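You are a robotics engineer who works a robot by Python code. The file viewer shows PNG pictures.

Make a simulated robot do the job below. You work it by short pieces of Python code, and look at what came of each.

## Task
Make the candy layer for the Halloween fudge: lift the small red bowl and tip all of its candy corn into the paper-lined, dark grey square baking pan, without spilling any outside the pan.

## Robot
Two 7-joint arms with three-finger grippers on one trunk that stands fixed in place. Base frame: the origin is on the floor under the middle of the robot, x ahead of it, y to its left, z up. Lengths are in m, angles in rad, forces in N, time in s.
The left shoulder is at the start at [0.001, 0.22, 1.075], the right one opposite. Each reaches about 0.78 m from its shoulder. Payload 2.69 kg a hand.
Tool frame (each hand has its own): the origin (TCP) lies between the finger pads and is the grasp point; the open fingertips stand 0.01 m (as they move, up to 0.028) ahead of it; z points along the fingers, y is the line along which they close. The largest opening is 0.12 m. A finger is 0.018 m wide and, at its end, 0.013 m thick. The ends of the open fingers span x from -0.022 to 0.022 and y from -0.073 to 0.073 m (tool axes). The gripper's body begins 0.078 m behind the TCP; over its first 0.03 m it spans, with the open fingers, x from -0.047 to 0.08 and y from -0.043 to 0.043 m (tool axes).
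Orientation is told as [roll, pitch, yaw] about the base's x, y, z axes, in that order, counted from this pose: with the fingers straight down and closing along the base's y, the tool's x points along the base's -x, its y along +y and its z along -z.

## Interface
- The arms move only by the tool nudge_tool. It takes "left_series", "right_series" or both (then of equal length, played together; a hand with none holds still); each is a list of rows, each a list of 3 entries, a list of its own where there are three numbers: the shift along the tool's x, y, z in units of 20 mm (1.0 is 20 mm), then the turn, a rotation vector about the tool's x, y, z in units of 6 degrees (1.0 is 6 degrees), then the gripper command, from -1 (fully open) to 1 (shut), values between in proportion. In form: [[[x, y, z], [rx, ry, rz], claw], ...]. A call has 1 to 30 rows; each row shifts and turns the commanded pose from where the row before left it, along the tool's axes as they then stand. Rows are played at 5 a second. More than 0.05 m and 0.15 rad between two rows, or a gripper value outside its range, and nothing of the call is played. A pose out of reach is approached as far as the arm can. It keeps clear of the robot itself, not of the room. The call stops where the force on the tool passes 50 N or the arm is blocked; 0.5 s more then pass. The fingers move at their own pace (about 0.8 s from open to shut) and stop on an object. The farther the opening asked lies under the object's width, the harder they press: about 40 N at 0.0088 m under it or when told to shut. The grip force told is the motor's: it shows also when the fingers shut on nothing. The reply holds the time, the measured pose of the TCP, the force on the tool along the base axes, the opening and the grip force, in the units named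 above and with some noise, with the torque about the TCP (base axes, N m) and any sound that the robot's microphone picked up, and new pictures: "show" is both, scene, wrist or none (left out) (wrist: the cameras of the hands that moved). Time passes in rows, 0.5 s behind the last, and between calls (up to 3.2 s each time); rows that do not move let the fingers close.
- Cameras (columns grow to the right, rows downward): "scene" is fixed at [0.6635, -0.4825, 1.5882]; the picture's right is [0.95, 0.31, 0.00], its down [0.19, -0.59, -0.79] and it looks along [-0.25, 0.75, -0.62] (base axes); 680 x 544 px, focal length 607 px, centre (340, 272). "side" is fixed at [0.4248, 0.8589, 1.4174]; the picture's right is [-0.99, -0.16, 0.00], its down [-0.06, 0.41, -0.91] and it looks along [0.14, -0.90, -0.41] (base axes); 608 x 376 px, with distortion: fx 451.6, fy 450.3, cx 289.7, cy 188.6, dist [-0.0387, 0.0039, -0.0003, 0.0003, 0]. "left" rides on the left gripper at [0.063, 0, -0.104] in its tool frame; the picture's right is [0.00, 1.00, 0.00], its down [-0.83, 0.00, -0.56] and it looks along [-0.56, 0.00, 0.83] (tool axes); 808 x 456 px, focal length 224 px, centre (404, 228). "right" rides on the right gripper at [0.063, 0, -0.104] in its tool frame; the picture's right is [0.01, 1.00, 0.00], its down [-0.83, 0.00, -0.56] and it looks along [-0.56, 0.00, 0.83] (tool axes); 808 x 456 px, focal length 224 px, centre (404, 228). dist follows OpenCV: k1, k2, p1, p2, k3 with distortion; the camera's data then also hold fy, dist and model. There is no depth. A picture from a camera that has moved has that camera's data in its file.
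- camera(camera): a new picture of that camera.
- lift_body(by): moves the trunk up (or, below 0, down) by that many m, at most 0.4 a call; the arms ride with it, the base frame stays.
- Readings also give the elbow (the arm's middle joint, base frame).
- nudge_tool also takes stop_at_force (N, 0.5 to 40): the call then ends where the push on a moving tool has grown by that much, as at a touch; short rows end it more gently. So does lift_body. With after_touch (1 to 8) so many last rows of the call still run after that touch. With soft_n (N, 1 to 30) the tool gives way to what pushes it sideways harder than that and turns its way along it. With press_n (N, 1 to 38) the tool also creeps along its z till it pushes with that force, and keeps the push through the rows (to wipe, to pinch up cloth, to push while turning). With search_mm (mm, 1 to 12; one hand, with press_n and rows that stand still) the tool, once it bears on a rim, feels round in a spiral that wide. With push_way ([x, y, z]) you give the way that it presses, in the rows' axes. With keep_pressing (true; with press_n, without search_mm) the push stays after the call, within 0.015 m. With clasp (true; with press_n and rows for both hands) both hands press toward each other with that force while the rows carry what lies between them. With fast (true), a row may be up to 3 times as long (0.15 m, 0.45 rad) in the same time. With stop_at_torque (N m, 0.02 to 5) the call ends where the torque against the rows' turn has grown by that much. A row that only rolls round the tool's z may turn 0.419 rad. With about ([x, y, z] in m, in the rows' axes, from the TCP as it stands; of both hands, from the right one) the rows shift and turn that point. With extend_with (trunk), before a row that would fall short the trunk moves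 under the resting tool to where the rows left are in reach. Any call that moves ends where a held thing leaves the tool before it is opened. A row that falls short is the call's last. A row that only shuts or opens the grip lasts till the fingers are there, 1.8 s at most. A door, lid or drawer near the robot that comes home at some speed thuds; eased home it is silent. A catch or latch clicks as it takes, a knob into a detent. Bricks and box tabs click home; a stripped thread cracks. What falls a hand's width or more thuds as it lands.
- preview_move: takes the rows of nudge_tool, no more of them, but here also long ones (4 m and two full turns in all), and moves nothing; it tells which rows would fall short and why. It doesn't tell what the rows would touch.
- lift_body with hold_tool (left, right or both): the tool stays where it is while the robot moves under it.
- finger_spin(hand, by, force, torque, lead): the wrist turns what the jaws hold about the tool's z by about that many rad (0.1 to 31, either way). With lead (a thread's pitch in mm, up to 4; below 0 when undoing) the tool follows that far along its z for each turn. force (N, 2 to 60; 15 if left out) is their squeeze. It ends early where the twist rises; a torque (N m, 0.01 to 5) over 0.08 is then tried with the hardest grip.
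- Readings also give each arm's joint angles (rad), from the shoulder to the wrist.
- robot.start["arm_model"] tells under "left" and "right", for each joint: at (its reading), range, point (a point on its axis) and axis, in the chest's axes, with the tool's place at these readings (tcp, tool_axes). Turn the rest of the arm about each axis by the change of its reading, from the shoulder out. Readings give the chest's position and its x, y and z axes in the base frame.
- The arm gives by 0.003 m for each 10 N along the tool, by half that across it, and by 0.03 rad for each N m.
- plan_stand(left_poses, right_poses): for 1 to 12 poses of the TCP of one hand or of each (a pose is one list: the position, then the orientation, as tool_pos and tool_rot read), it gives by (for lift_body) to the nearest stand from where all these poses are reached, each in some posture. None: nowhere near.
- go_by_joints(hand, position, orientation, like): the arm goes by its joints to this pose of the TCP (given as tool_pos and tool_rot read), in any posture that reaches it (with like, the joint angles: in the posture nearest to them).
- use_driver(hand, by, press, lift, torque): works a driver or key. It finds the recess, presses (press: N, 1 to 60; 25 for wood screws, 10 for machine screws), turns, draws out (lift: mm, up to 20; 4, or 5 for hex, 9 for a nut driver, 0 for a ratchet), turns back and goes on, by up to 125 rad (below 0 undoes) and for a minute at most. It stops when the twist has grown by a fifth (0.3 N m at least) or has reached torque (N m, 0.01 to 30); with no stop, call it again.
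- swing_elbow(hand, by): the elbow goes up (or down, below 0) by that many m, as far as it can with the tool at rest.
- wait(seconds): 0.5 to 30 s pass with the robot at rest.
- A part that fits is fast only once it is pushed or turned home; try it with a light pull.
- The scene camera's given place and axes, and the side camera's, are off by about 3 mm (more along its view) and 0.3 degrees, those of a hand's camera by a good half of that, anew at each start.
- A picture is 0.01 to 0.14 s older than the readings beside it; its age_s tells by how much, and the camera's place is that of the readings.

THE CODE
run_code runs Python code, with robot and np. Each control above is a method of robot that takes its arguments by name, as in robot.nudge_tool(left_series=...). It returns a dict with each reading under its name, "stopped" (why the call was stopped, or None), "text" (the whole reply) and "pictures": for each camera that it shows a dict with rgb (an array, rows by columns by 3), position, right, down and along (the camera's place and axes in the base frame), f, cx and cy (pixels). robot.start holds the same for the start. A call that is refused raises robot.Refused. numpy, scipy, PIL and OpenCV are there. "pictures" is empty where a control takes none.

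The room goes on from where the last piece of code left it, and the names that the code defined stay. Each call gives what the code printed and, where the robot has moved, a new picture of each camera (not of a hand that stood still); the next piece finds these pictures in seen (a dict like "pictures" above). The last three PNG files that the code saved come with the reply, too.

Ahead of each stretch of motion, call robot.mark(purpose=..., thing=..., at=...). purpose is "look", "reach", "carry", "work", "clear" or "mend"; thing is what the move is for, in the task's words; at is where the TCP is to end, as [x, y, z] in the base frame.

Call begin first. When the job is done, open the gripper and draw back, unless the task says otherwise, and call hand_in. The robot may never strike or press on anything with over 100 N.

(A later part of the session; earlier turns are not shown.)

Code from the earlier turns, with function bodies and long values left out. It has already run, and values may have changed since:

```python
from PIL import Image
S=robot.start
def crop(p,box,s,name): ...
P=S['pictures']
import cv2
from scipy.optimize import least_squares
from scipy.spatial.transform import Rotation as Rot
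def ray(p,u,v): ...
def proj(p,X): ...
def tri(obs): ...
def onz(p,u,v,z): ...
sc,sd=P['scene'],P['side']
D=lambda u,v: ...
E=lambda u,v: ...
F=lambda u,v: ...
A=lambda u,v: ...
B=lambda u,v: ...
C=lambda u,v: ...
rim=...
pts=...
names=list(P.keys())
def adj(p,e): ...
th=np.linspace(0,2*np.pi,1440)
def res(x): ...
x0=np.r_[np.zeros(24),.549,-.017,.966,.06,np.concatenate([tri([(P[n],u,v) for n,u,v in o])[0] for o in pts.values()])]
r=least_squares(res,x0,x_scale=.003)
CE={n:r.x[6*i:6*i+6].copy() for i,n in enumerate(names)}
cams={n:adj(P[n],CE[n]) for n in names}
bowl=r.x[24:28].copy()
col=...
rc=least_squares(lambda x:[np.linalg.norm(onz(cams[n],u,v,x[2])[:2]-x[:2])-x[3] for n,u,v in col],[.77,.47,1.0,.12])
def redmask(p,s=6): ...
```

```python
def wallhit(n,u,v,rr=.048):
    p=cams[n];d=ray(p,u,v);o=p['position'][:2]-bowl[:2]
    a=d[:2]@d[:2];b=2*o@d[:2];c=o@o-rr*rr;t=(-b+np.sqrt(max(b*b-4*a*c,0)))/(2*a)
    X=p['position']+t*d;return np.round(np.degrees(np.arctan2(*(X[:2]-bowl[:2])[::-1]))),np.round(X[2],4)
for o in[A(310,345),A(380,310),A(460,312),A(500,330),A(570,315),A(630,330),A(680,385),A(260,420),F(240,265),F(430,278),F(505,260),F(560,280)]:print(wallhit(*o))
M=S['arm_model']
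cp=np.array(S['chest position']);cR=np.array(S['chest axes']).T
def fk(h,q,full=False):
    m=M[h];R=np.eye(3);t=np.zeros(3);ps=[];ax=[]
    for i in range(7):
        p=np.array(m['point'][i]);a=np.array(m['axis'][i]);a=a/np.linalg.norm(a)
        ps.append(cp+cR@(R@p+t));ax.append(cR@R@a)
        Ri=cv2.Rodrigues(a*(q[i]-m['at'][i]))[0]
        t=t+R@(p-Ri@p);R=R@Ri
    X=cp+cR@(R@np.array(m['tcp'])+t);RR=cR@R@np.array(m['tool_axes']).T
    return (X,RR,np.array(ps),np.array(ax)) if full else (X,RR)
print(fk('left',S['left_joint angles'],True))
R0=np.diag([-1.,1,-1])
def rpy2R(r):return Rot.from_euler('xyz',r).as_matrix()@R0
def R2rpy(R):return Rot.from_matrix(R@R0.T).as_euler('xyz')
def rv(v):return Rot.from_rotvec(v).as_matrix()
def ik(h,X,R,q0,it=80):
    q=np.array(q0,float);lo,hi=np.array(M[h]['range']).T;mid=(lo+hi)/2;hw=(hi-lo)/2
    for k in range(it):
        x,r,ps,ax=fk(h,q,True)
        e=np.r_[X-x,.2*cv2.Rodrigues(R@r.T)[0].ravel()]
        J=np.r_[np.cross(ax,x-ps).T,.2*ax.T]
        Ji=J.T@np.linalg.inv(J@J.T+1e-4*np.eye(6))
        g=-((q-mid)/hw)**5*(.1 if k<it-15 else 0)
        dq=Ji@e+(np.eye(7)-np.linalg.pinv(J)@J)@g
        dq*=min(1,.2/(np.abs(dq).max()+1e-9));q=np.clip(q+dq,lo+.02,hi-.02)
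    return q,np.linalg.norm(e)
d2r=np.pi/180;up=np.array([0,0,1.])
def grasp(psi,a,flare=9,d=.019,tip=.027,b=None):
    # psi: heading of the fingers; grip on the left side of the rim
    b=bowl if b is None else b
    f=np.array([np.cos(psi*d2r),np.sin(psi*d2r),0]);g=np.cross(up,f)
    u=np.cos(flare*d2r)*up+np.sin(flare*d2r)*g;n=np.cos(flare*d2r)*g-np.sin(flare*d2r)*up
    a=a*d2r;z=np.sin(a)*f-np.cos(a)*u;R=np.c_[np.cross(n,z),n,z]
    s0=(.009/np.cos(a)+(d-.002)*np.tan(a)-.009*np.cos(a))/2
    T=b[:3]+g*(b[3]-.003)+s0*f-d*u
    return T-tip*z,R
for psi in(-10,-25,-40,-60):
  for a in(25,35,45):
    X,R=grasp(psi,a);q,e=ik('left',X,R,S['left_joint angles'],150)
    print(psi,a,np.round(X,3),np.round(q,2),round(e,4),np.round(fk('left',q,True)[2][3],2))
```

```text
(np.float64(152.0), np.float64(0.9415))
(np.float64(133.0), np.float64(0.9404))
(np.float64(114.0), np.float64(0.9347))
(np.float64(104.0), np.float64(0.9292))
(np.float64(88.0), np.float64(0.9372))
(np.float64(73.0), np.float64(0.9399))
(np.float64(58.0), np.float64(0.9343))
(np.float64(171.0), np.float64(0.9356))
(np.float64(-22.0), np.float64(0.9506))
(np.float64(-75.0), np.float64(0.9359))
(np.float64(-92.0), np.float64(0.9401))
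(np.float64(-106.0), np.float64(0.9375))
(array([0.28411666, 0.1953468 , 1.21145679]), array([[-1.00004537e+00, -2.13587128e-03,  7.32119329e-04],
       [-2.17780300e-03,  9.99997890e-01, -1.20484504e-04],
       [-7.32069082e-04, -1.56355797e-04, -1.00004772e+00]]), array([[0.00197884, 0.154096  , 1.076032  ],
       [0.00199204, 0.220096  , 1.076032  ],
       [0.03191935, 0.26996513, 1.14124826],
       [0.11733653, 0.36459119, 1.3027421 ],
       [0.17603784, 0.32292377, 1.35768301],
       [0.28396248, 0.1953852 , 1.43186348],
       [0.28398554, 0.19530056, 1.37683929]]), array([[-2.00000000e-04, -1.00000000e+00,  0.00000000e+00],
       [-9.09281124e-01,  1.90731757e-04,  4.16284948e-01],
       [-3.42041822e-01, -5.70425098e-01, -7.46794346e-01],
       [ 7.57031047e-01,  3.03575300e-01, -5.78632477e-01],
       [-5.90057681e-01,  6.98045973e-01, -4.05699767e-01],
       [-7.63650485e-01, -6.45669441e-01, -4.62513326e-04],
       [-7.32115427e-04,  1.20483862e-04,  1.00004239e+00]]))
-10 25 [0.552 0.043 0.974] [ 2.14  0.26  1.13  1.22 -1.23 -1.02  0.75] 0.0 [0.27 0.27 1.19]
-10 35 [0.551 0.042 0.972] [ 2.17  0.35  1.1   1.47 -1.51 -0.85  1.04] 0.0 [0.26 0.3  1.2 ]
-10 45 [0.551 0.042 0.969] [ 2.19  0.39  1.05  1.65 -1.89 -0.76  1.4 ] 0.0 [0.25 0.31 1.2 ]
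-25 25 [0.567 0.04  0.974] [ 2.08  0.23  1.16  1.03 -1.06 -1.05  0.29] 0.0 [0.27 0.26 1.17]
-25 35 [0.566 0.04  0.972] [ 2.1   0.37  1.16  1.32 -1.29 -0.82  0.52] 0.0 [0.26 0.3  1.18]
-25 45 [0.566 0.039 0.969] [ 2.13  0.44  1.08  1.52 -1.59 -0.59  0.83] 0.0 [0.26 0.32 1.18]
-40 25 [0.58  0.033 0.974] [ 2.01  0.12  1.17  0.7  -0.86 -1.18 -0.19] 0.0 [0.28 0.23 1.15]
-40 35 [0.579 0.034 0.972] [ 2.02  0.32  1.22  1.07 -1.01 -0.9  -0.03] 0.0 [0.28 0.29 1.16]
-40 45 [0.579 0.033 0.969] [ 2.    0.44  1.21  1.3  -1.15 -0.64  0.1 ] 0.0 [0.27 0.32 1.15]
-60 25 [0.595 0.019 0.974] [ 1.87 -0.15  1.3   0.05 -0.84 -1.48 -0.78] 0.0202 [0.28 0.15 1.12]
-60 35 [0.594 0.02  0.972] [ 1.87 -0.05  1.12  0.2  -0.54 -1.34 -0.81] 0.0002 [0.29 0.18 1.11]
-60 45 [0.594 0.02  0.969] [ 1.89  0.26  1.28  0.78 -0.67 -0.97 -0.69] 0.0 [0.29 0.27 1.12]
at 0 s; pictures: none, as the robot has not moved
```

```python
ZC=.903
prof=[(0,.059),(.01,.058),(.02,.056),(.03,.054),(.04,.052),(.05,.048),(.06,.041),(.065,.034)]
tt=np.linspace(0,2*np.pi,36,endpoint=False)
BP=np.concatenate([np.c_[r_*np.cos(tt),r_*np.sin(tt),np.full(36,-d_)] for d_,r_ in prof])
GP=np.array([[x,y,z] for x in(-.047,0,.04) for y in(-.043,0,.043) for z in(-.07,-.1,-.13,-.16)]+[[.09,y,z] for y in(-.02,.02) for z in(-.095,-.135)]+[[.05*np.cos(t),.05*np.sin(t),z] for t in tt[::3] for z in(-.19,-.22,-.25)])
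def clear(Pt):
    o={}
    o['counter']=np.hypot(np.maximum(.43-Pt[:,0],0),np.maximum(Pt[:,2]-ZC,0)).min()
    dx=np.abs(Pt[:,0]-.678);dy=np.abs(Pt[:,1]-.261)
    ins=np.minimum(.099-dx,.099-dy);out=np.hypot(np.maximum(dx-.135,0),np.maximum(dy-.107,0))
    o['pan']=np.hypot(np.where(ins>0,ins,out),np.maximum(Pt[:,2]-.956,0)).min()
    o['col']=np.hypot(np.maximum(np.hypot(Pt[:,0]-.7775,Pt[:,1]-.455)-.133,0),np.maximum(Pt[:,2]-1.04,0)).min()
    o['pump']=np.hypot(np.maximum(np.hypot(Pt[:,0]-.772,Pt[:,1]-.075)-.078,0),np.maximum(Pt[:,2]-1.03,0)).min()
    return {k:round(float(v),3) for k,v in o.items()}
def bowlpose(psi,phi,h,theta,lip):
    la=(psi-90+phi)*d2r;l=np.array([np.cos(la),np.sin(la),0])
    hv=np.array([np.cos(h*d2r),np.sin(h*d2r),0])
    Rb=rv(np.cross(up,hv)*theta*d2r)@rv(up*(h*d2r-la))
    return np.array(lip)-Rb@l*bowl[3],Rb
for psi,a,phi,h in[(-15,40,20,-85),(-15,45,20,-85),(-15,40,15,-95),(-15,35,20,-90),(-15,40,30,-90)]:
    Xg,Rg=grasp(psi,a);q,e=ik('left',Xg,Rg,S['left_joint angles'],150)
    print('---',psi,a,phi,h)
    for theta,lip in[(0,(.57,.0,1.04)),(15,(.63,.17,1.025)),(35,(.66,.245,1.0)),(55,(.665,.265,.98)),(75,(.665,.275,.965)),(95,(.665,.28,.96)),(115,(.665,.285,.96)),(135,(.665,.29,.965))]:
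        c,Rb=bowlpose(psi,phi,h,theta,lip);X=c+Rb@(Xg-bowl[:3]);R=Rb@Rg
        q,e=ik('left',X,R,q);ps=fk('left',q,True)[2]
        print(theta,np.round(X,3),np.round(q,2),round(e,3),'wr',np.round(ps[5],2),'el',np.round(ps[3],2),list(clear(BP@Rb.T+c).values()),list(clear(GP@R.T+X).values()))
```

```text
--- -15 40 20 -85
0 [0.572 0.116 1.042] [ 2.22  0.55  1.2   1.42 -1.41 -0.9   0.68] 0.0 wr [0.44 0.18 1.21] el [0.23 0.35 1.2 ] [0.072, 0.058, 0.257, 0.072] [0.15, 0.111, 0.227, 0.164]
15 [0.632 0.281 1.056] [ 2.17  0.52  1.15  0.84 -1.24 -1.11 -0.01] 0.0 wr [0.51 0.3  1.24] el [0.24 0.34 1.19] [0.066, 0.023, 0.082, 0.076] [0.178, 0.131, 0.113, 0.178]
35 [0.664 0.339 1.067] [ 2.02  0.17  1.01  0.11 -1.21 -1.23 -0.47] 0.008 wr [0.53 0.29 1.24] el [0.28 0.25 1.16] [0.058, 0.036, 0.005, 0.119] [0.187, 0.134, 0.101, 0.177]
55 [0.671 0.33  1.075] [ 2.    0.05  0.79  0.11 -1.33 -1.21 -0.44] 0.01 wr [0.54 0.23 1.22] el [0.29 0.21 1.14] [0.058, 0.025, 0.0, 0.134] [0.184, 0.131, 0.116, 0.145]
75 [0.675 0.304 1.077] [ 1.94 -0.09  0.56  0.11 -1.45 -1.23 -0.39] 0.012 wr [0.55 0.16 1.19] el [0.29 0.18 1.12] [0.059, 0.023, 0.0, 0.14] [0.173, 0.121, 0.132, 0.105]
95 [0.678 0.269 1.075] [ 1.84 -0.2   0.34  0.11 -1.58 -1.27 -0.35] 0.018 wr [0.55 0.1  1.13] el [0.29 0.15 1.09] [0.058, 0.035, 0.007, 0.132] [0.139, 0.088, 0.154, 0.07]
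115 [0.681 0.236 1.064] [ 1.72 -0.28  0.11  0.11 -1.72 -1.31 -0.34] 0.028 wr [0.54 0.06 1.06] el [0.28 0.14 1.05] [0.057, 0.047, 0.019, 0.106] [0.099, 0.048, 0.174, 0.039]
135 [0.684 0.209 1.045] [ 1.58 -0.31 -0.11  0.11 -1.86 -1.35 -0.36] 0.039 wr [0.53 0.05 0.99] el [0.28 0.13 1.02] [0.062, 0.048, 0.032, 0.08] [0.02, 0.009, 0.18, 0.003]
--- -15 45 20 -85
0 [0.572 0.115 1.04 ] [ 2.23  0.59  1.17  1.53 -1.54 -0.81  0.81] 0.0 wr [0.43 0.18 1.19] el [0.23 0.36 1.2 ] [0.072, 0.058, 0.257, 0.072] [0.137, 0.104, 0.229, 0.169]
15 [0.633 0.281 1.055] [ 2.17  0.61  1.16  1.   -1.32 -0.99  0.08] 0.0 wr [0.49 0.3  1.22] el [0.23 0.37 1.18] [0.066, 0.023, 0.082, 0.076] [0.165, 0.12, 0.112, 0.182]
35 [0.664 0.34  1.066] [ 2.12  0.36  1.02  0.51 -1.3  -1.09 -0.29] 0.0 wr [0.53 0.3  1.24] el [0.26 0.3  1.18] [0.058, 0.036, 0.005, 0.119] [0.18, 0.127, 0.096, 0.181]
55 [0.672 0.332 1.074] [ 2.1   0.18  0.8   0.42 -1.39 -1.11 -0.3 ] 0.0 wr [0.54 0.24 1.22] el [0.28 0.25 1.17] [0.058, 0.025, 0.0, 0.134] [0.179, 0.126, 0.112, 0.15]
75 [0.675 0.306 1.076] [ 2.05  0.    0.58  0.38 -1.49 -1.14 -0.27] 0.0 wr [0.55 0.17 1.19] el [0.28 0.21 1.16] [0.059, 0.023, 0.0, 0.14] [0.17, 0.118, 0.129, 0.112]
95 [0.678 0.271 1.074] [ 1.86 -0.19  0.34  0.13 -1.55 -1.2  -0.37] 0.005 wr [0.55 0.1  1.14] el [0.29 0.16 1.1 ] [0.058, 0.035, 0.007, 0.132] [0.141, 0.091, 0.153, 0.079]
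115 [0.681 0.238 1.064] [ 1.74 -0.28  0.11  0.13 -1.67 -1.25 -0.36] 0.015 wr [0.54 0.06 1.07] el [0.28 0.14 1.06] [0.057, 0.047, 0.019, 0.106] [0.103, 0.051, 0.172, 0.048]
135 [0.684 0.21  1.046] [ 1.61 -0.31 -0.12  0.13 -1.8  -1.29 -0.37] 0.026 wr [0.53 0.05 1.  ] el [0.28 0.13 1.02] [0.062, 0.048, 0.032, 0.08] [0.033, 0.012, 0.182, 0.01]
--- -15 40 15 -95
0 [0.587 0.115 1.042] [ 2.17  0.52  1.22  1.3  -1.29 -0.9   0.46] 0.0 wr [0.46 0.19 1.21] el [0.24 0.34 1.19] [0.072, 0.058, 0.253, 0.061] [0.15, 0.107, 0.218, 0.149]
15 [0.647 0.281 1.057] [ 2.12  0.46  1.17  0.67 -1.14 -1.1  -0.22] 0.0 wr [0.52 0.31 1.23] el [0.25 0.33 1.18] [0.066, 0.029, 0.076, 0.069] [0.175, 0.125, 0.1, 0.174]
35 [0.675 0.338 1.068] [ 2.06  0.27  1.01  0.28 -1.19 -1.12 -0.5 ] 0.007 wr [0.53 0.3  1.24] el [0.28 0.27 1.16] [0.058, 0.036, 0.0, 0.114] [0.183, 0.131, 0.092, 0.177]
55 [0.678 0.329 1.076] [ 2.13  0.2   0.76  0.48 -1.36 -1.04 -0.33] 0.0 wr [0.54 0.24 1.22] el [0.27 0.26 1.18] [0.058, 0.025, 0.0, 0.128] [0.178, 0.126, 0.108, 0.148]
75 [0.675 0.303 1.077] [ 2.19  0.08  0.52  0.74 -1.59 -1.03 -0.06] 0.0 wr [0.53 0.17 1.18] el [0.27 0.23 1.19] [0.059, 0.023, 0.0, 0.133] [0.167, 0.114, 0.129, 0.114]
95 [0.671 0.268 1.075] [ 2.14 -0.08  0.38  0.79 -1.79 -1.13  0.08] 0.0 wr [0.53 0.11 1.12] el [0.27 0.19 1.18] [0.057, 0.035, 0.006, 0.122] [0.139, 0.088, 0.154, 0.087]
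115 [0.668 0.234 1.064] [ 2.   -0.21  0.24  0.74 -1.97 -1.27  0.1 ] 0.0 wr [0.52 0.07 1.05] el [0.28 0.15 1.14] [0.057, 0.046, 0.021, 0.101] [0.094, 0.046, 0.174, 0.064]
135 [0.665 0.207 1.046] [ 1.78 -0.32 -0.03  0.55 -2.04 -1.34  0.04] 0.0 wr [0.52 0.06 0.97] el [0.28 0.13 1.07] [0.062, 0.045, 0.034, 0.08] [0.012, 0.008, 0.185, 0.038]
--- -15 35 20 -90
0 [0.582 0.115 1.043] [ 2.18  0.48  1.23  1.2  -1.21 -1.01  0.38] 0.0 wr [0.47 0.19 1.22] el [0.25 0.33 1.19] [0.072, 0.058, 0.255, 0.066] [0.163, 0.115, 0.219, 0.148]
15 [0.642 0.281 1.058] [ 2.06  0.23  1.04  0.2  -0.95 -1.32 -0.42] 0.001 wr [0.53 0.3  1.25] el [0.28 0.26 1.17] [0.066, 0.026, 0.079, 0.072] [0.19, 0.139, 0.106, 0.171]
35 [0.672 0.338 1.069] [ 2.01  0.15  0.9   0.05 -1.08 -1.25 -0.57] 0.023 wr [0.53 0.29 1.24] el [0.28 0.24 1.15] [0.058, 0.037, 0.001, 0.117] [0.193, 0.141, 0.1, 0.171]
55 [0.677 0.329 1.076] [ 1.98  0.03  0.73  0.05 -1.25 -1.22 -0.53] 0.019 wr [0.54 0.23 1.22] el [0.29 0.21 1.14] [0.058, 0.027, 0.0, 0.131] [0.188, 0.136, 0.115, 0.14]
75 [0.677 0.302 1.077] [ 1.91 -0.11  0.52  0.05 -1.41 -1.23 -0.46] 0.015 wr [0.55 0.15 1.18] el [0.29 0.18 1.11] [0.059, 0.023, 0.0, 0.137] [0.171, 0.123, 0.132, 0.102]
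95 [0.677 0.267 1.075] [ 1.81 -0.22  0.3   0.05 -1.57 -1.26 -0.39] 0.017 wr [0.55 0.09 1.13] el [0.29 0.15 1.08] [0.058, 0.035, 0.006, 0.127] [0.137, 0.086, 0.157, 0.069]
115 [0.677 0.233 1.063] [ 1.68 -0.29  0.06  0.05 -1.72 -1.31 -0.35] 0.024 wr [0.54 0.06 1.05] el [0.28 0.13 1.04] [0.057, 0.046, 0.02, 0.103] [0.093, 0.045, 0.177, 0.041]
135 [0.677 0.206 1.044] [ 1.53 -0.31 -0.17  0.05 -1.86 -1.35 -0.33] 0.033 wr [0.53 0.05 0.98] el [0.27 0.14 1.  ] [0.062, 0.046, 0.033, 0.08] [0.008, 0.006, 0.181, 0.009]
--- -15 40 30 -90
0 [0.592 0.112 1.042] [ 2.12  0.51  1.27  1.17 -1.13 -0.93  0.13] 0.0 wr [0.48 0.21 1.21] el [0.25 0.34 1.18] [0.072, 0.058, 0.255, 0.066] [0.15, 0.107, 0.213, 0.138]
15 [0.652 0.278 1.056] [ 2.05  0.33  1.19  0.33 -0.98 -1.26 -0.57] 0.009 wr [0.53 0.32 1.24] el [0.27 0.29 1.16] [0.066, 0.026, 0.079, 0.072] [0.183, 0.13, 0.087, 0.173]
35 [0.682 0.336 1.066] [ 2.07  0.3   1.01  0.33 -1.11 -1.18 -0.64] 0.034 wr [0.53 0.31 1.23] el [0.27 0.28 1.17] [0.058, 0.037, 0.001, 0.117] [0.194, 0.142, 0.09, 0.175]
55 [0.687 0.328 1.073] [ 2.08  0.17  0.82  0.33 -1.26 -1.17 -0.6 ] 0.029 wr [0.54 0.25 1.23] el [0.28 0.25 1.17] [0.058, 0.027, 0.0, 0.131] [0.193, 0.142, 0.106, 0.144]
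75 [0.687 0.302 1.074] [ 2.04  0.01  0.61  0.33 -1.4  -1.19 -0.52] 0.023 wr [0.55 0.17 1.2 ] el [0.28 0.21 1.15] [0.059, 0.023, 0.0, 0.137] [0.174, 0.13, 0.125, 0.106]
95 [0.687 0.269 1.072] [ 1.97 -0.14  0.4   0.33 -1.54 -1.23 -0.45] 0.024 wr [0.55 0.11 1.14] el [0.28 0.17 1.13] [0.058, 0.035, 0.006, 0.127] [0.14, 0.089, 0.151, 0.074]
115 [0.687 0.236 1.061] [ 1.86 -0.26  0.17  0.33 -1.68 -1.3  -0.4 ] 0.03 wr [0.54 0.06 1.08] el [0.28 0.14 1.09] [0.057, 0.046, 0.02, 0.103] [0.101, 0.048, 0.174, 0.039]
135 [0.687 0.21  1.043] [ 1.72 -0.32 -0.06  0.33 -1.82 -1.36 -0.39] 0.039 wr [0.53 0.05 1.  ] el [0.28 0.13 1.05] [0.062, 0.046, 0.033, 0.08] [0.034, 0.009, 0.182, 0.001]
at 0 s; pictures: none, as the robot has not moved
```

```python
Rf=np.c_[[0,0,-1.],[0,1.,0],[1.,0,0]];Rf=rv([0,.1,0])@Rf
for z in(1.2,1.07,.95):
    for x in(.74,.77,.79,.81,.84,.88):
        try:
            o=robot.plan_stand(left_poses=[[x,.22,z]+list(map(float,R2rpy(Rf)))]);print(z,x,o.get('by'),o['text'][:150].replace('\n',' | '))
        except robot.Refused as e:print(z,x,e)
```

```text
1.2 0.74 -0.1 by: -0.1
1.2 0.77 None by: None
1.2 0.79 None by: None
1.2 0.81 None by: None
1.2 0.84 None by: None
1.2 0.88 None by: None
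1.07 0.74 -0.1 by: -0.1
1.07 0.77 -0.1 by: -0.1
1.07 0.79 -0.1 by: -0.1
1.07 0.81 None by: None
1.07 0.84 None by: None
1.07 0.88 None by: None
0.95 0.74 -0.2 by: -0.2
0.95 0.77 -0.2 by: -0.2
0.95 0.79 -0.2 by: -0.2
0.95 0.81 -0.2 by: -0.2
0.95 0.84 None by: None
0.95 0.88 None by: None
at 0 s; pictures: scene, side
```

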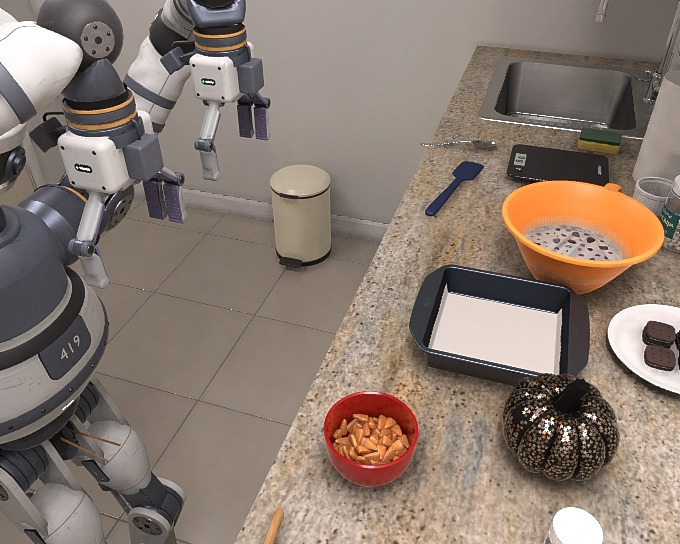

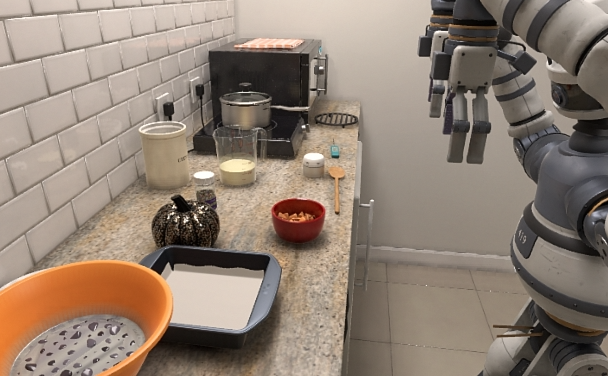

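```python
def claw(w):return float(np.clip(1-2*w/.12,-1,1))
def rows_from(X0,R0_,poses):
    rows=[];X,R=np.array(X0),R0_
    for X1,R1,c in poses:
        rows.append([[float(v) for v in R.T@(X1-X)/.02],[float(v) for v in Rot.from_matrix(R.T@R1).as_rotvec()/(6*d2r)],float(c)]);X,R=np.array(X1),R1
    return rows
XL=np.array(S['left_tool_pos']);RL=rpy2R(S['left_tool_rot'])
for x in(.72,.75,.77,.79):
    o=robot.preview_move(left_series=rows_from(XL,RL,[(np.array([.6,.22,1.07]),Rf,-1),(np.array([x,.22,1.07]),Rf,-1)]));print(x,o['text'])
def pp(X,R):return [float(v) for v in np.r_[X,R2rpy(R)]]
for psi,a in[(-15,45),(-15,50)]:
    Xg,Rg=grasp(psi,a);q,e=ik('left',Xg,Rg,S['left_joint angles'],150);ps_=[(Xg-.06*Rg[:,2],Rg,0),(Xg,Rg,0)]
    print('---',psi,a)
    for theta,phi,h,lip in[(0,15,-90,(.56,-.03,1.03)),(12,15,-92,(.62,.14,1.025)),(32,15,-95,(.645,.215,1.0)),(55,15,-95,(.652,.24,.98)),(75,15,-97,(.655,.255,.965)),(95,18,-100,(.658,.27,.96)),(115,22,-103,(.66,.28,.96)),(135,28,-107,(.66,.29,.97))]:
        c,Rb=bowlpose(psi,phi,h,theta,lip);X=c+Rb@(Xg-bowl[:3]);R=Rb@Rg;ps_.append((X,R,0))
        q,e=ik('left',X,R,q);ps=fk('left',q,True)[2]
        print(theta,np.round(X,3),np.round(q,2),round(e,3),'wr',np.round(ps[5],2),round(np.linalg.norm(ps[5]-ps[1]),3),list(clear(BP@Rb.T+c).values()),list(clear(GP@R.T+X).values()))
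    print(robot.preview_move(left_series=rows_from(XL,RL,ps_))['text'])
    print(robot.plan_stand(left_poses=[pp(X,R) for X,R,_ in ps_])['text'])
```

```text
0.72 left hand would fall short: row 1, 2 (row 1: joint 5 at its end (1 is at the shoulder); short by 0.01 m and 0.052 rad; another posture of the arm reaches the last pose; with extend_with the robot looks for a place from which the rows are in reach)
0.75 left hand would fall short: row 1, 2 (row 1: joint 5 at its end (1 is at the shoulder); short by 0.01 m and 0.052 rad; another posture of the arm reaches the last pose; with extend_with the robot looks for a place from which the rows are in reach)
0.77 left hand would fall short: row 1, 2 (row 1: joint 5 at its end (1 is at the shoulder); short by 0.01 m and 0.052 rad; another posture of the arm reaches the last pose; with extend_with the robot looks for a place from which the rows are in reach)
0.79 left hand would fall short: row 1, 2 (row 1: joint 5 at its end (1 is at the shoulder); short by 0.01 m and 0.052 rad; the last pose is in reach with the trunk moved by -0.05 m; with extend_with the robot looks for a place from which the rows are in reach)
--- -15 45
0 [0.567 0.086 1.03 ] [ 2.23  0.53  1.15  1.55 -1.6  -0.79  0.93] 0.0 wr [0.42 0.15 1.18] 0.441 [0.062, 0.08, 0.286, 0.08] [0.127, 0.097, 0.252, 0.158]
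12 [0.631 0.253 1.049] [ 2.16  0.62  1.18  1.08 -1.32 -0.93  0.13] 0.0 wr [0.49 0.29 1.21] 0.51 [0.064, 0.016, 0.109, 0.058] [0.156, 0.109, 0.119, 0.169]
32 [0.661 0.312 1.061] [ 2.16  0.48  1.07  0.78 -1.35 -0.99 -0.21] 0.0 wr [0.51 0.3  1.23] 0.54 [0.055, 0.036, 0.031, 0.095] [0.172, 0.119, 0.093, 0.171]
55 [0.665 0.305 1.075] [ 2.25  0.34  0.82  0.89 -1.56 -0.97 -0.07] 0.0 wr [0.51 0.23 1.22] 0.53 [0.058, 0.043, 0.014, 0.11] [0.173, 0.12, 0.123, 0.144]
75 [0.666 0.284 1.077] [ 2.29  0.18  0.59  1.01 -1.75 -0.97  0.09] 0.0 wr [0.51 0.17 1.18] 0.517 [0.059, 0.039, 0.014, 0.115] [0.164, 0.111, 0.14, 0.117]
95 [0.666 0.258 1.075] [ 2.28  0.02  0.43  1.08 -1.91 -1.02  0.14] 0.0 wr [0.5  0.13 1.13] 0.51 [0.057, 0.042, 0.019, 0.11] [0.141, 0.089, 0.157, 0.1]
115 [0.663 0.23  1.064] [ 2.2  -0.11  0.32  1.1  -2.08 -1.14  0.15] 0.0 wr [0.49 0.09 1.07] 0.507 [0.057, 0.042, 0.028, 0.095] [0.104, 0.051, 0.173, 0.081]
135 [0.656 0.208 1.049] [ 2.09 -0.22  0.2   1.1  -2.23 -1.29  0.1 ] 0.0 wr [0.48 0.08 1.01] 0.507 [0.067, 0.044, 0.039, 0.084] [0.051, 0.013, 0.188, 0.061]
every row is in reach
by: None
--- -15 50
0 [0.568 0.085 1.028] [ 2.22  0.56  1.14  1.63 -1.79 -0.73  1.1 ] 0.0 wr [0.41 0.15 1.17] 0.425 [0.062, 0.08, 0.286, 0.08] [0.114, 0.089, 0.254, 0.162]
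12 [0.632 0.253 1.047] [ 2.16  0.69  1.17  1.2  -1.4  -0.82  0.21] 0.0 wr [0.48 0.29 1.2 ] 0.495 [0.064, 0.016, 0.109, 0.058] [0.143, 0.096, 0.117, 0.173]
32 [0.662 0.312 1.06 ] [ 2.16  0.57  1.09  0.92 -1.42 -0.88 -0.14] 0.0 wr [0.5  0.31 1.21] 0.527 [0.055, 0.036, 0.031, 0.095] [0.16, 0.107, 0.087, 0.175]
55 [0.666 0.306 1.073] [ 2.26  0.42  0.85  1.01 -1.65 -0.89 -0.01] 0.0 wr [0.5  0.24 1.21] 0.518 [0.058, 0.043, 0.014, 0.11] [0.167, 0.114, 0.116, 0.15]
75 [0.667 0.285 1.076] [ 2.32  0.25  0.61  1.12 -1.84 -0.89  0.14] 0.0 wr [0.5  0.19 1.17] 0.505 [0.059, 0.039, 0.014, 0.115] [0.16, 0.107, 0.133, 0.123]
95 [0.668 0.26  1.074] [ 2.33  0.08  0.43  1.17 -1.97 -0.93  0.19] 0.0 wr [0.49 0.14 1.14] 0.498 [0.057, 0.042, 0.019, 0.11] [0.143, 0.092, 0.15, 0.108]
115 [0.664 0.231 1.064] [ 2.26 -0.07  0.32  1.2  -2.13 -1.06  0.19] 0.0 wr [0.48 0.11 1.08] 0.494 [0.057, 0.042, 0.028, 0.095] [0.107, 0.055, 0.166, 0.088]
135 [0.657 0.209 1.05 ] [ 2.16 -0.18  0.22  1.2  -2.27 -1.22  0.13] 0.0 wr [0.47 0.09 1.02] 0.494 [0.067, 0.044, 0.039, 0.084] [0.063, 0.018, 0.182, 0.067]
every row is in reach
by: -0.1
at 0 s; pictures: scene, side
```

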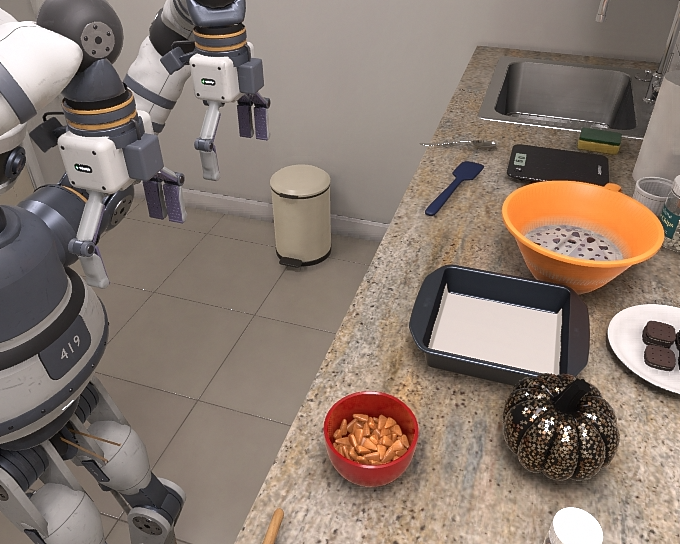

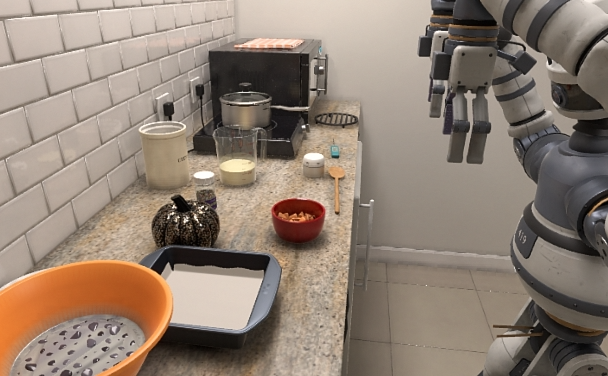

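```python
def ease(n):
    t=np.arange(1,n+1)/n;return .5-.5*np.cos(np.pi*t)
def lerp(Xa,Ra,Xb,Rb,s):return Xa+(Xb-Xa)*s,Ra@rv(Rot.from_matrix(Ra.T@Rb).as_rotvec()*s)
def cur(o):return np.array(o['left_tool_pos']),rpy2R(o['left_tool_rot'])
def brief(o):print(o['stopped'],{k:v for k,v in o.items() if k.startswith('left') or k in('t','chest position')},[l for l in o['text'].split('\n') if not l.startswith(('left','right','chest','trunk','t:'))])
PSI,AA=-15,45
Xg,Rg=grasp(PSI,AA)
Xp=Xg-.05*Rg[:,2]+.01*up
n=14
poses=[(*lerp(XL,RL,Xp,Rg,s),claw(.12+(.028-.12)*min(1,(i+1)/7))) for i,s in enumerate(ease(n))]
rows=rows_from(XL,RL,poses)
pv=robot.preview_move(left_series=rows)['text'];print(pv)
if 'every row' in pv:
    robot.mark(purpose='reach',thing='small red bowl',at=[float(v) for v in Xg])
    o=robot.nudge_tool(left_series=rows);brief(o);print(Xp,R2rpy(Rg))
```

```text
every row is in reach
None {'t': 3.2, 'left_tool_pos': [0.5232, 0.0577, 1.013], 'left_tool_rot': [-0.222, -0.769, -0.108], 'left_wrist_force': [-0.5, 0.2, -0.6], 'left_wrist_torque': [-0.03, 0.01, 0.0], 'left_grip_width': 0.0279, 'left_finger_force': 0.1, 'left_joint angles': [2.351, 0.476, 1.005, 1.752, -1.691, -0.709, 1.218], 'left_elbow': [0.2239, 0.3342, 1.2295], "left joints allow a turn about the tool's z of": [4.189, -1.745], 'chest position': [-0.0194, 0.0007, 1.0775]} []
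[0.52328408 0.05595201 1.01367857] [-0.22035235 -0.77316107 -0.10662258]
at 3 s; pictures: scene, left, side
```

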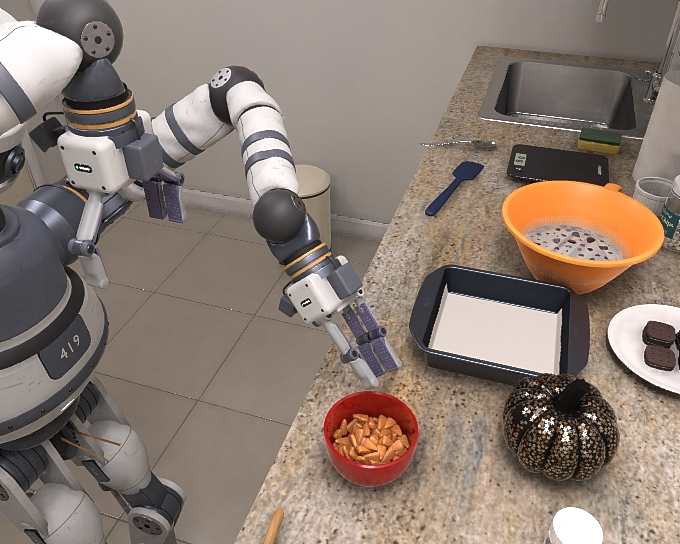

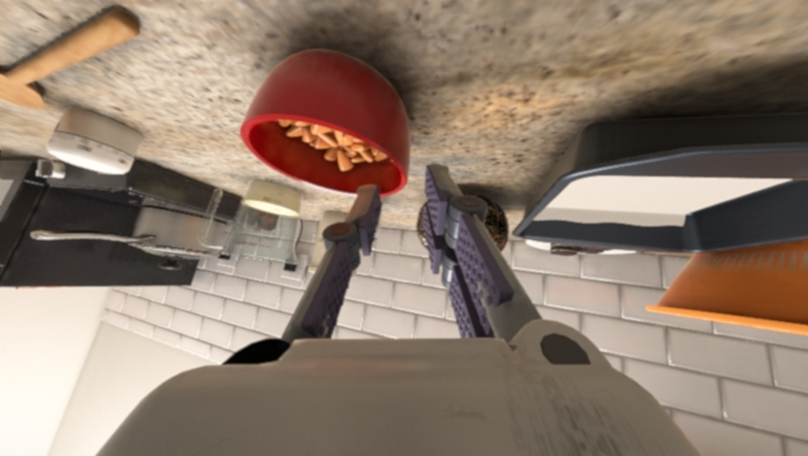

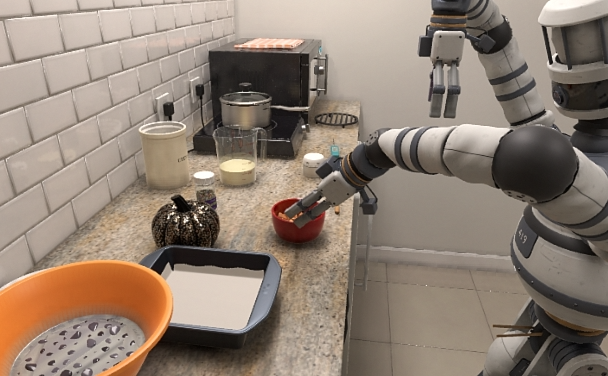

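```python
def overlay(p,box,s,curves,name):
    im=np.array(Image.fromarray(p['rgb'].astype(np.uint8)).crop(box).resize(((box[2]-box[0])*s,(box[3]-box[1])*s),Image.BICUBIC))
    for c,colr in curves:
        uv=((proj(p,c)-box[:2])*s).astype(np.int32);cv2.polylines(im,[uv],True,colr,1,cv2.LINE_AA)
    Image.fromarray(im).save(name)
circ=lambda c,r_,R=np.eye(3):np.array(c)+np.c_[r_*np.cos(th[::12]),r_*np.sin(th[::12]),0*th[::12]]@R.T
def pads(X,R,w,tip=.027):
    return [(X+np.array([[a,y,tip],[b,y,tip],[b,y,tip-.04],[a,y,tip-.04]])@R.T,(0,255,255)) for a,b,y in[(-.009,.009,-w/2),(.004,.022,w/2),(-.022,-.004,w/2)]]
Xc,Rc=cur(o)
panq=np.array([[.578,.16,.955],[.779,.16,.955],[.779,.362,.955],[.578,.362,.955]])
cv=[(circ(bowl[:3],bowl[3]),(0,255,0)),(panq,(255,255,0)),(circ([.7775,.455,1.036],.13),(0,0,255))]+pads(Xc,Rc,.028)
overlay(seen['left'],(220,30,520,290),4,cv,'a.png')
overlay(adj(seen['scene'],CE['scene']),(290,280,450,490),5,cv,'b.png')
overlay(adj(seen['side'],CE['side']),(260,150,390,250),8,cv,'c.png')
print({k:v for k,v in seen['left'].items() if k!='rgb'})
pre=dict(seen)
```

```text
{'position': array([0.41  , 0.0918, 1.0428]), 'right': array([ 0.2603,  0.953 , -0.1545]), 'down': array([0.2325, 0.0934, 0.9681]), 'along': array([ 0.9372, -0.2879, -0.1972]), 'f': 224.1, 'cx': 404.0, 'cy': 228.0, 'age_s': 0.031}
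at 3 s; pictures: a.png, b.png, c.png
```

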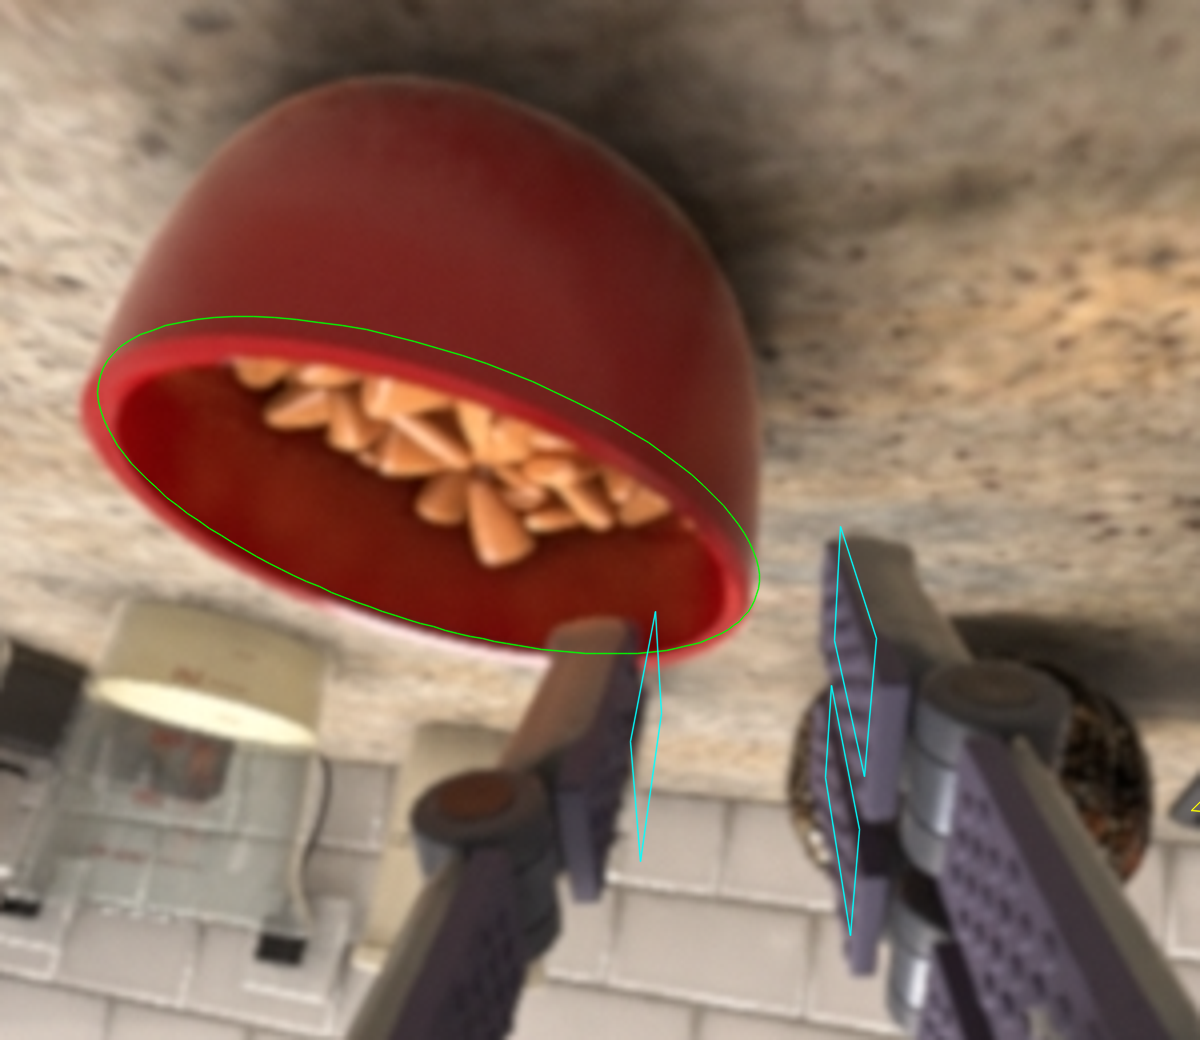

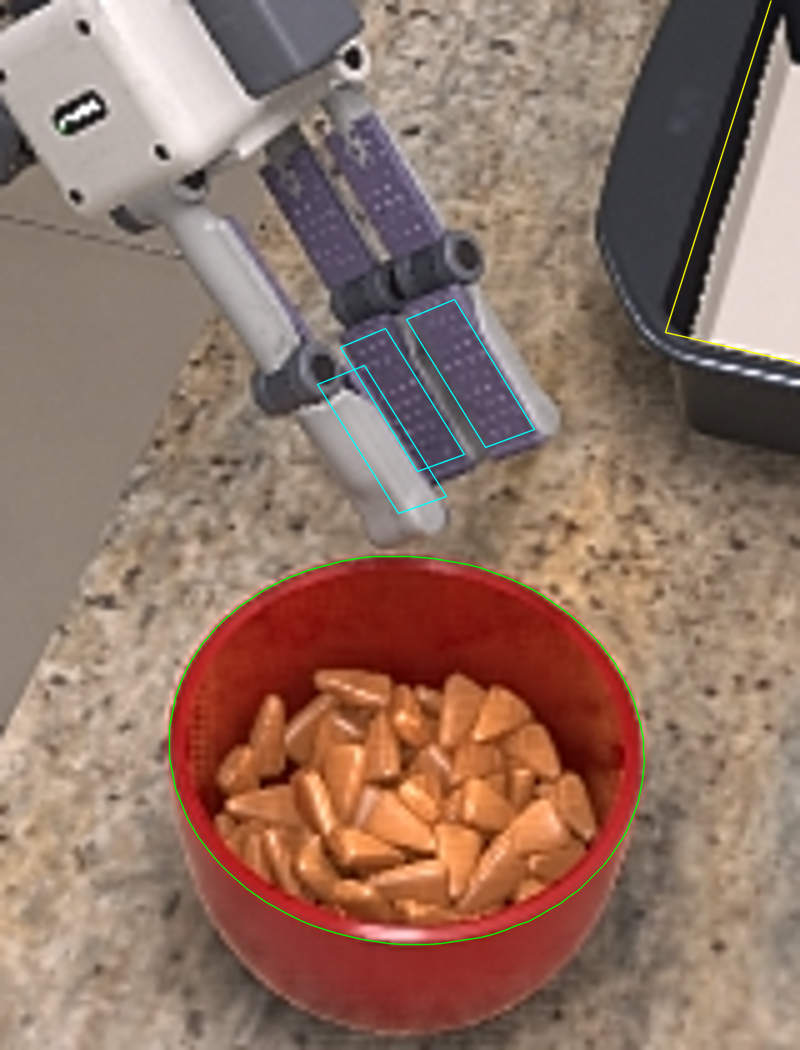

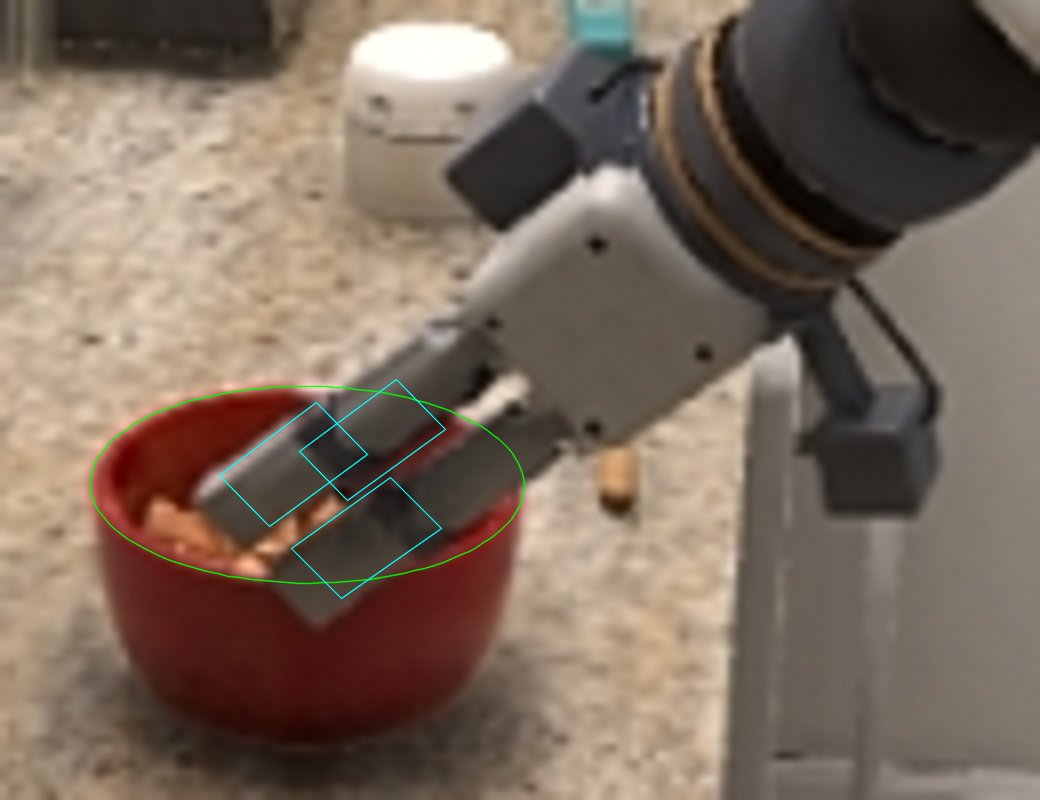

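```python
o=robot.camera(camera='scene');print(o['text'][:300])
bowl[2]=.970
Xg,Rg=grasp(PSI,AA)
poses=[(Xp+(Xg-Xp)*s,Rg,claw(.028)) for s in ease(6)]
poses+=[(Xg,Rg,claw(.014)),(Xg,Rg,1.)]
robot.mark(purpose='reach',thing='small red bowl',at=[float(v) for v in Xg])
o=robot.nudge_tool(left_series=rows_from(Xp,Rg,poses));brief(o);print(Xg,R2rpy(Rg))
```

```text
taken
None {'t': 6.3, 'left_tool_pos': [0.5555, 0.0413, 0.9693], 'left_tool_rot': [-0.212, -0.771, -0.114], 'left_wrist_force': [-0.3, 0.1, -0.3], 'left_mean force': [-0.14, -0.22, 0.16], 'left_wrist_torque': [0.22, -0.01, -0.01], 'left_grip_width': 0.0076, 'left_finger_force': 39.7, 'left_joint angles': [2.231, 0.372, 0.965, 1.611, -1.766, -0.628, 1.251], 'left_elbow': [0.2481, 0.3043, 1.2072], "left joints allow a turn about the tool's z of": [4.189, -1.92], 'chest position': [-0.0192, -0.0, 1.078]} []
[0.55600324 0.04145904 0.97009075] [-0.22035235 -0.77316107 -0.10662258]
at 6 s; pictures: scene, left, side
```

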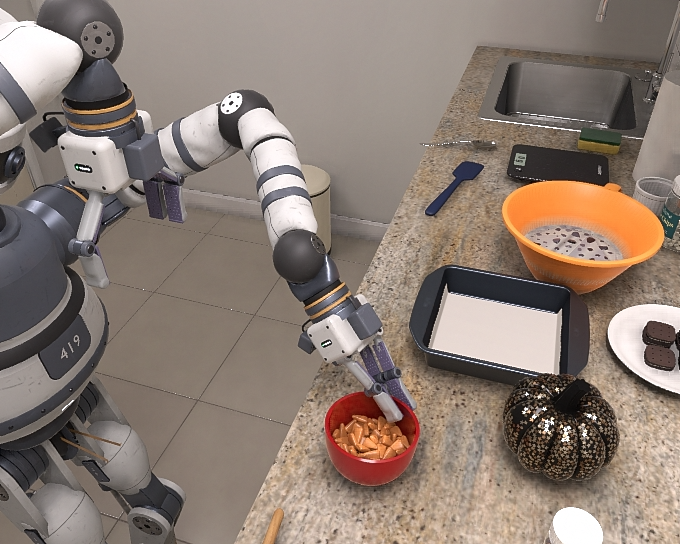

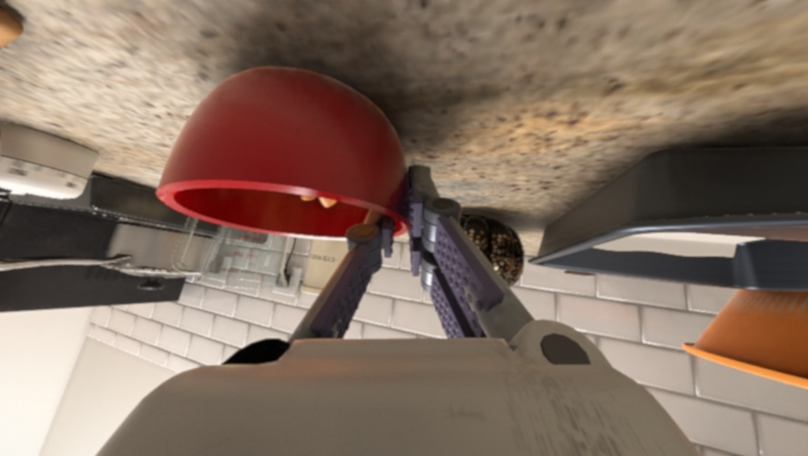

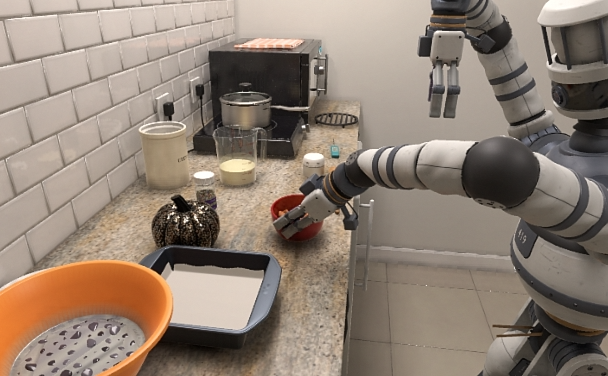

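```python
Xc,Rc=cur(o);og=o;gs=dict(seen)
cv=[(circ(bowl[:3],bowl[3]),(0,255,0)),(panq,(255,255,0)),(circ([.7775,.455,1.036],.13),(0,0,255))]
overlay(seen['left'],(140,50,480,290),4,cv,'a.png')
overlay(adj(seen['scene'],CE['scene']),(300,350,440,500),7,cv,'b.png')
overlay(pre['left'],(480,100,808,360),4,cv,'c.png')
```

```text
at 6 s; pictures: a.png, b.png, c.png
```

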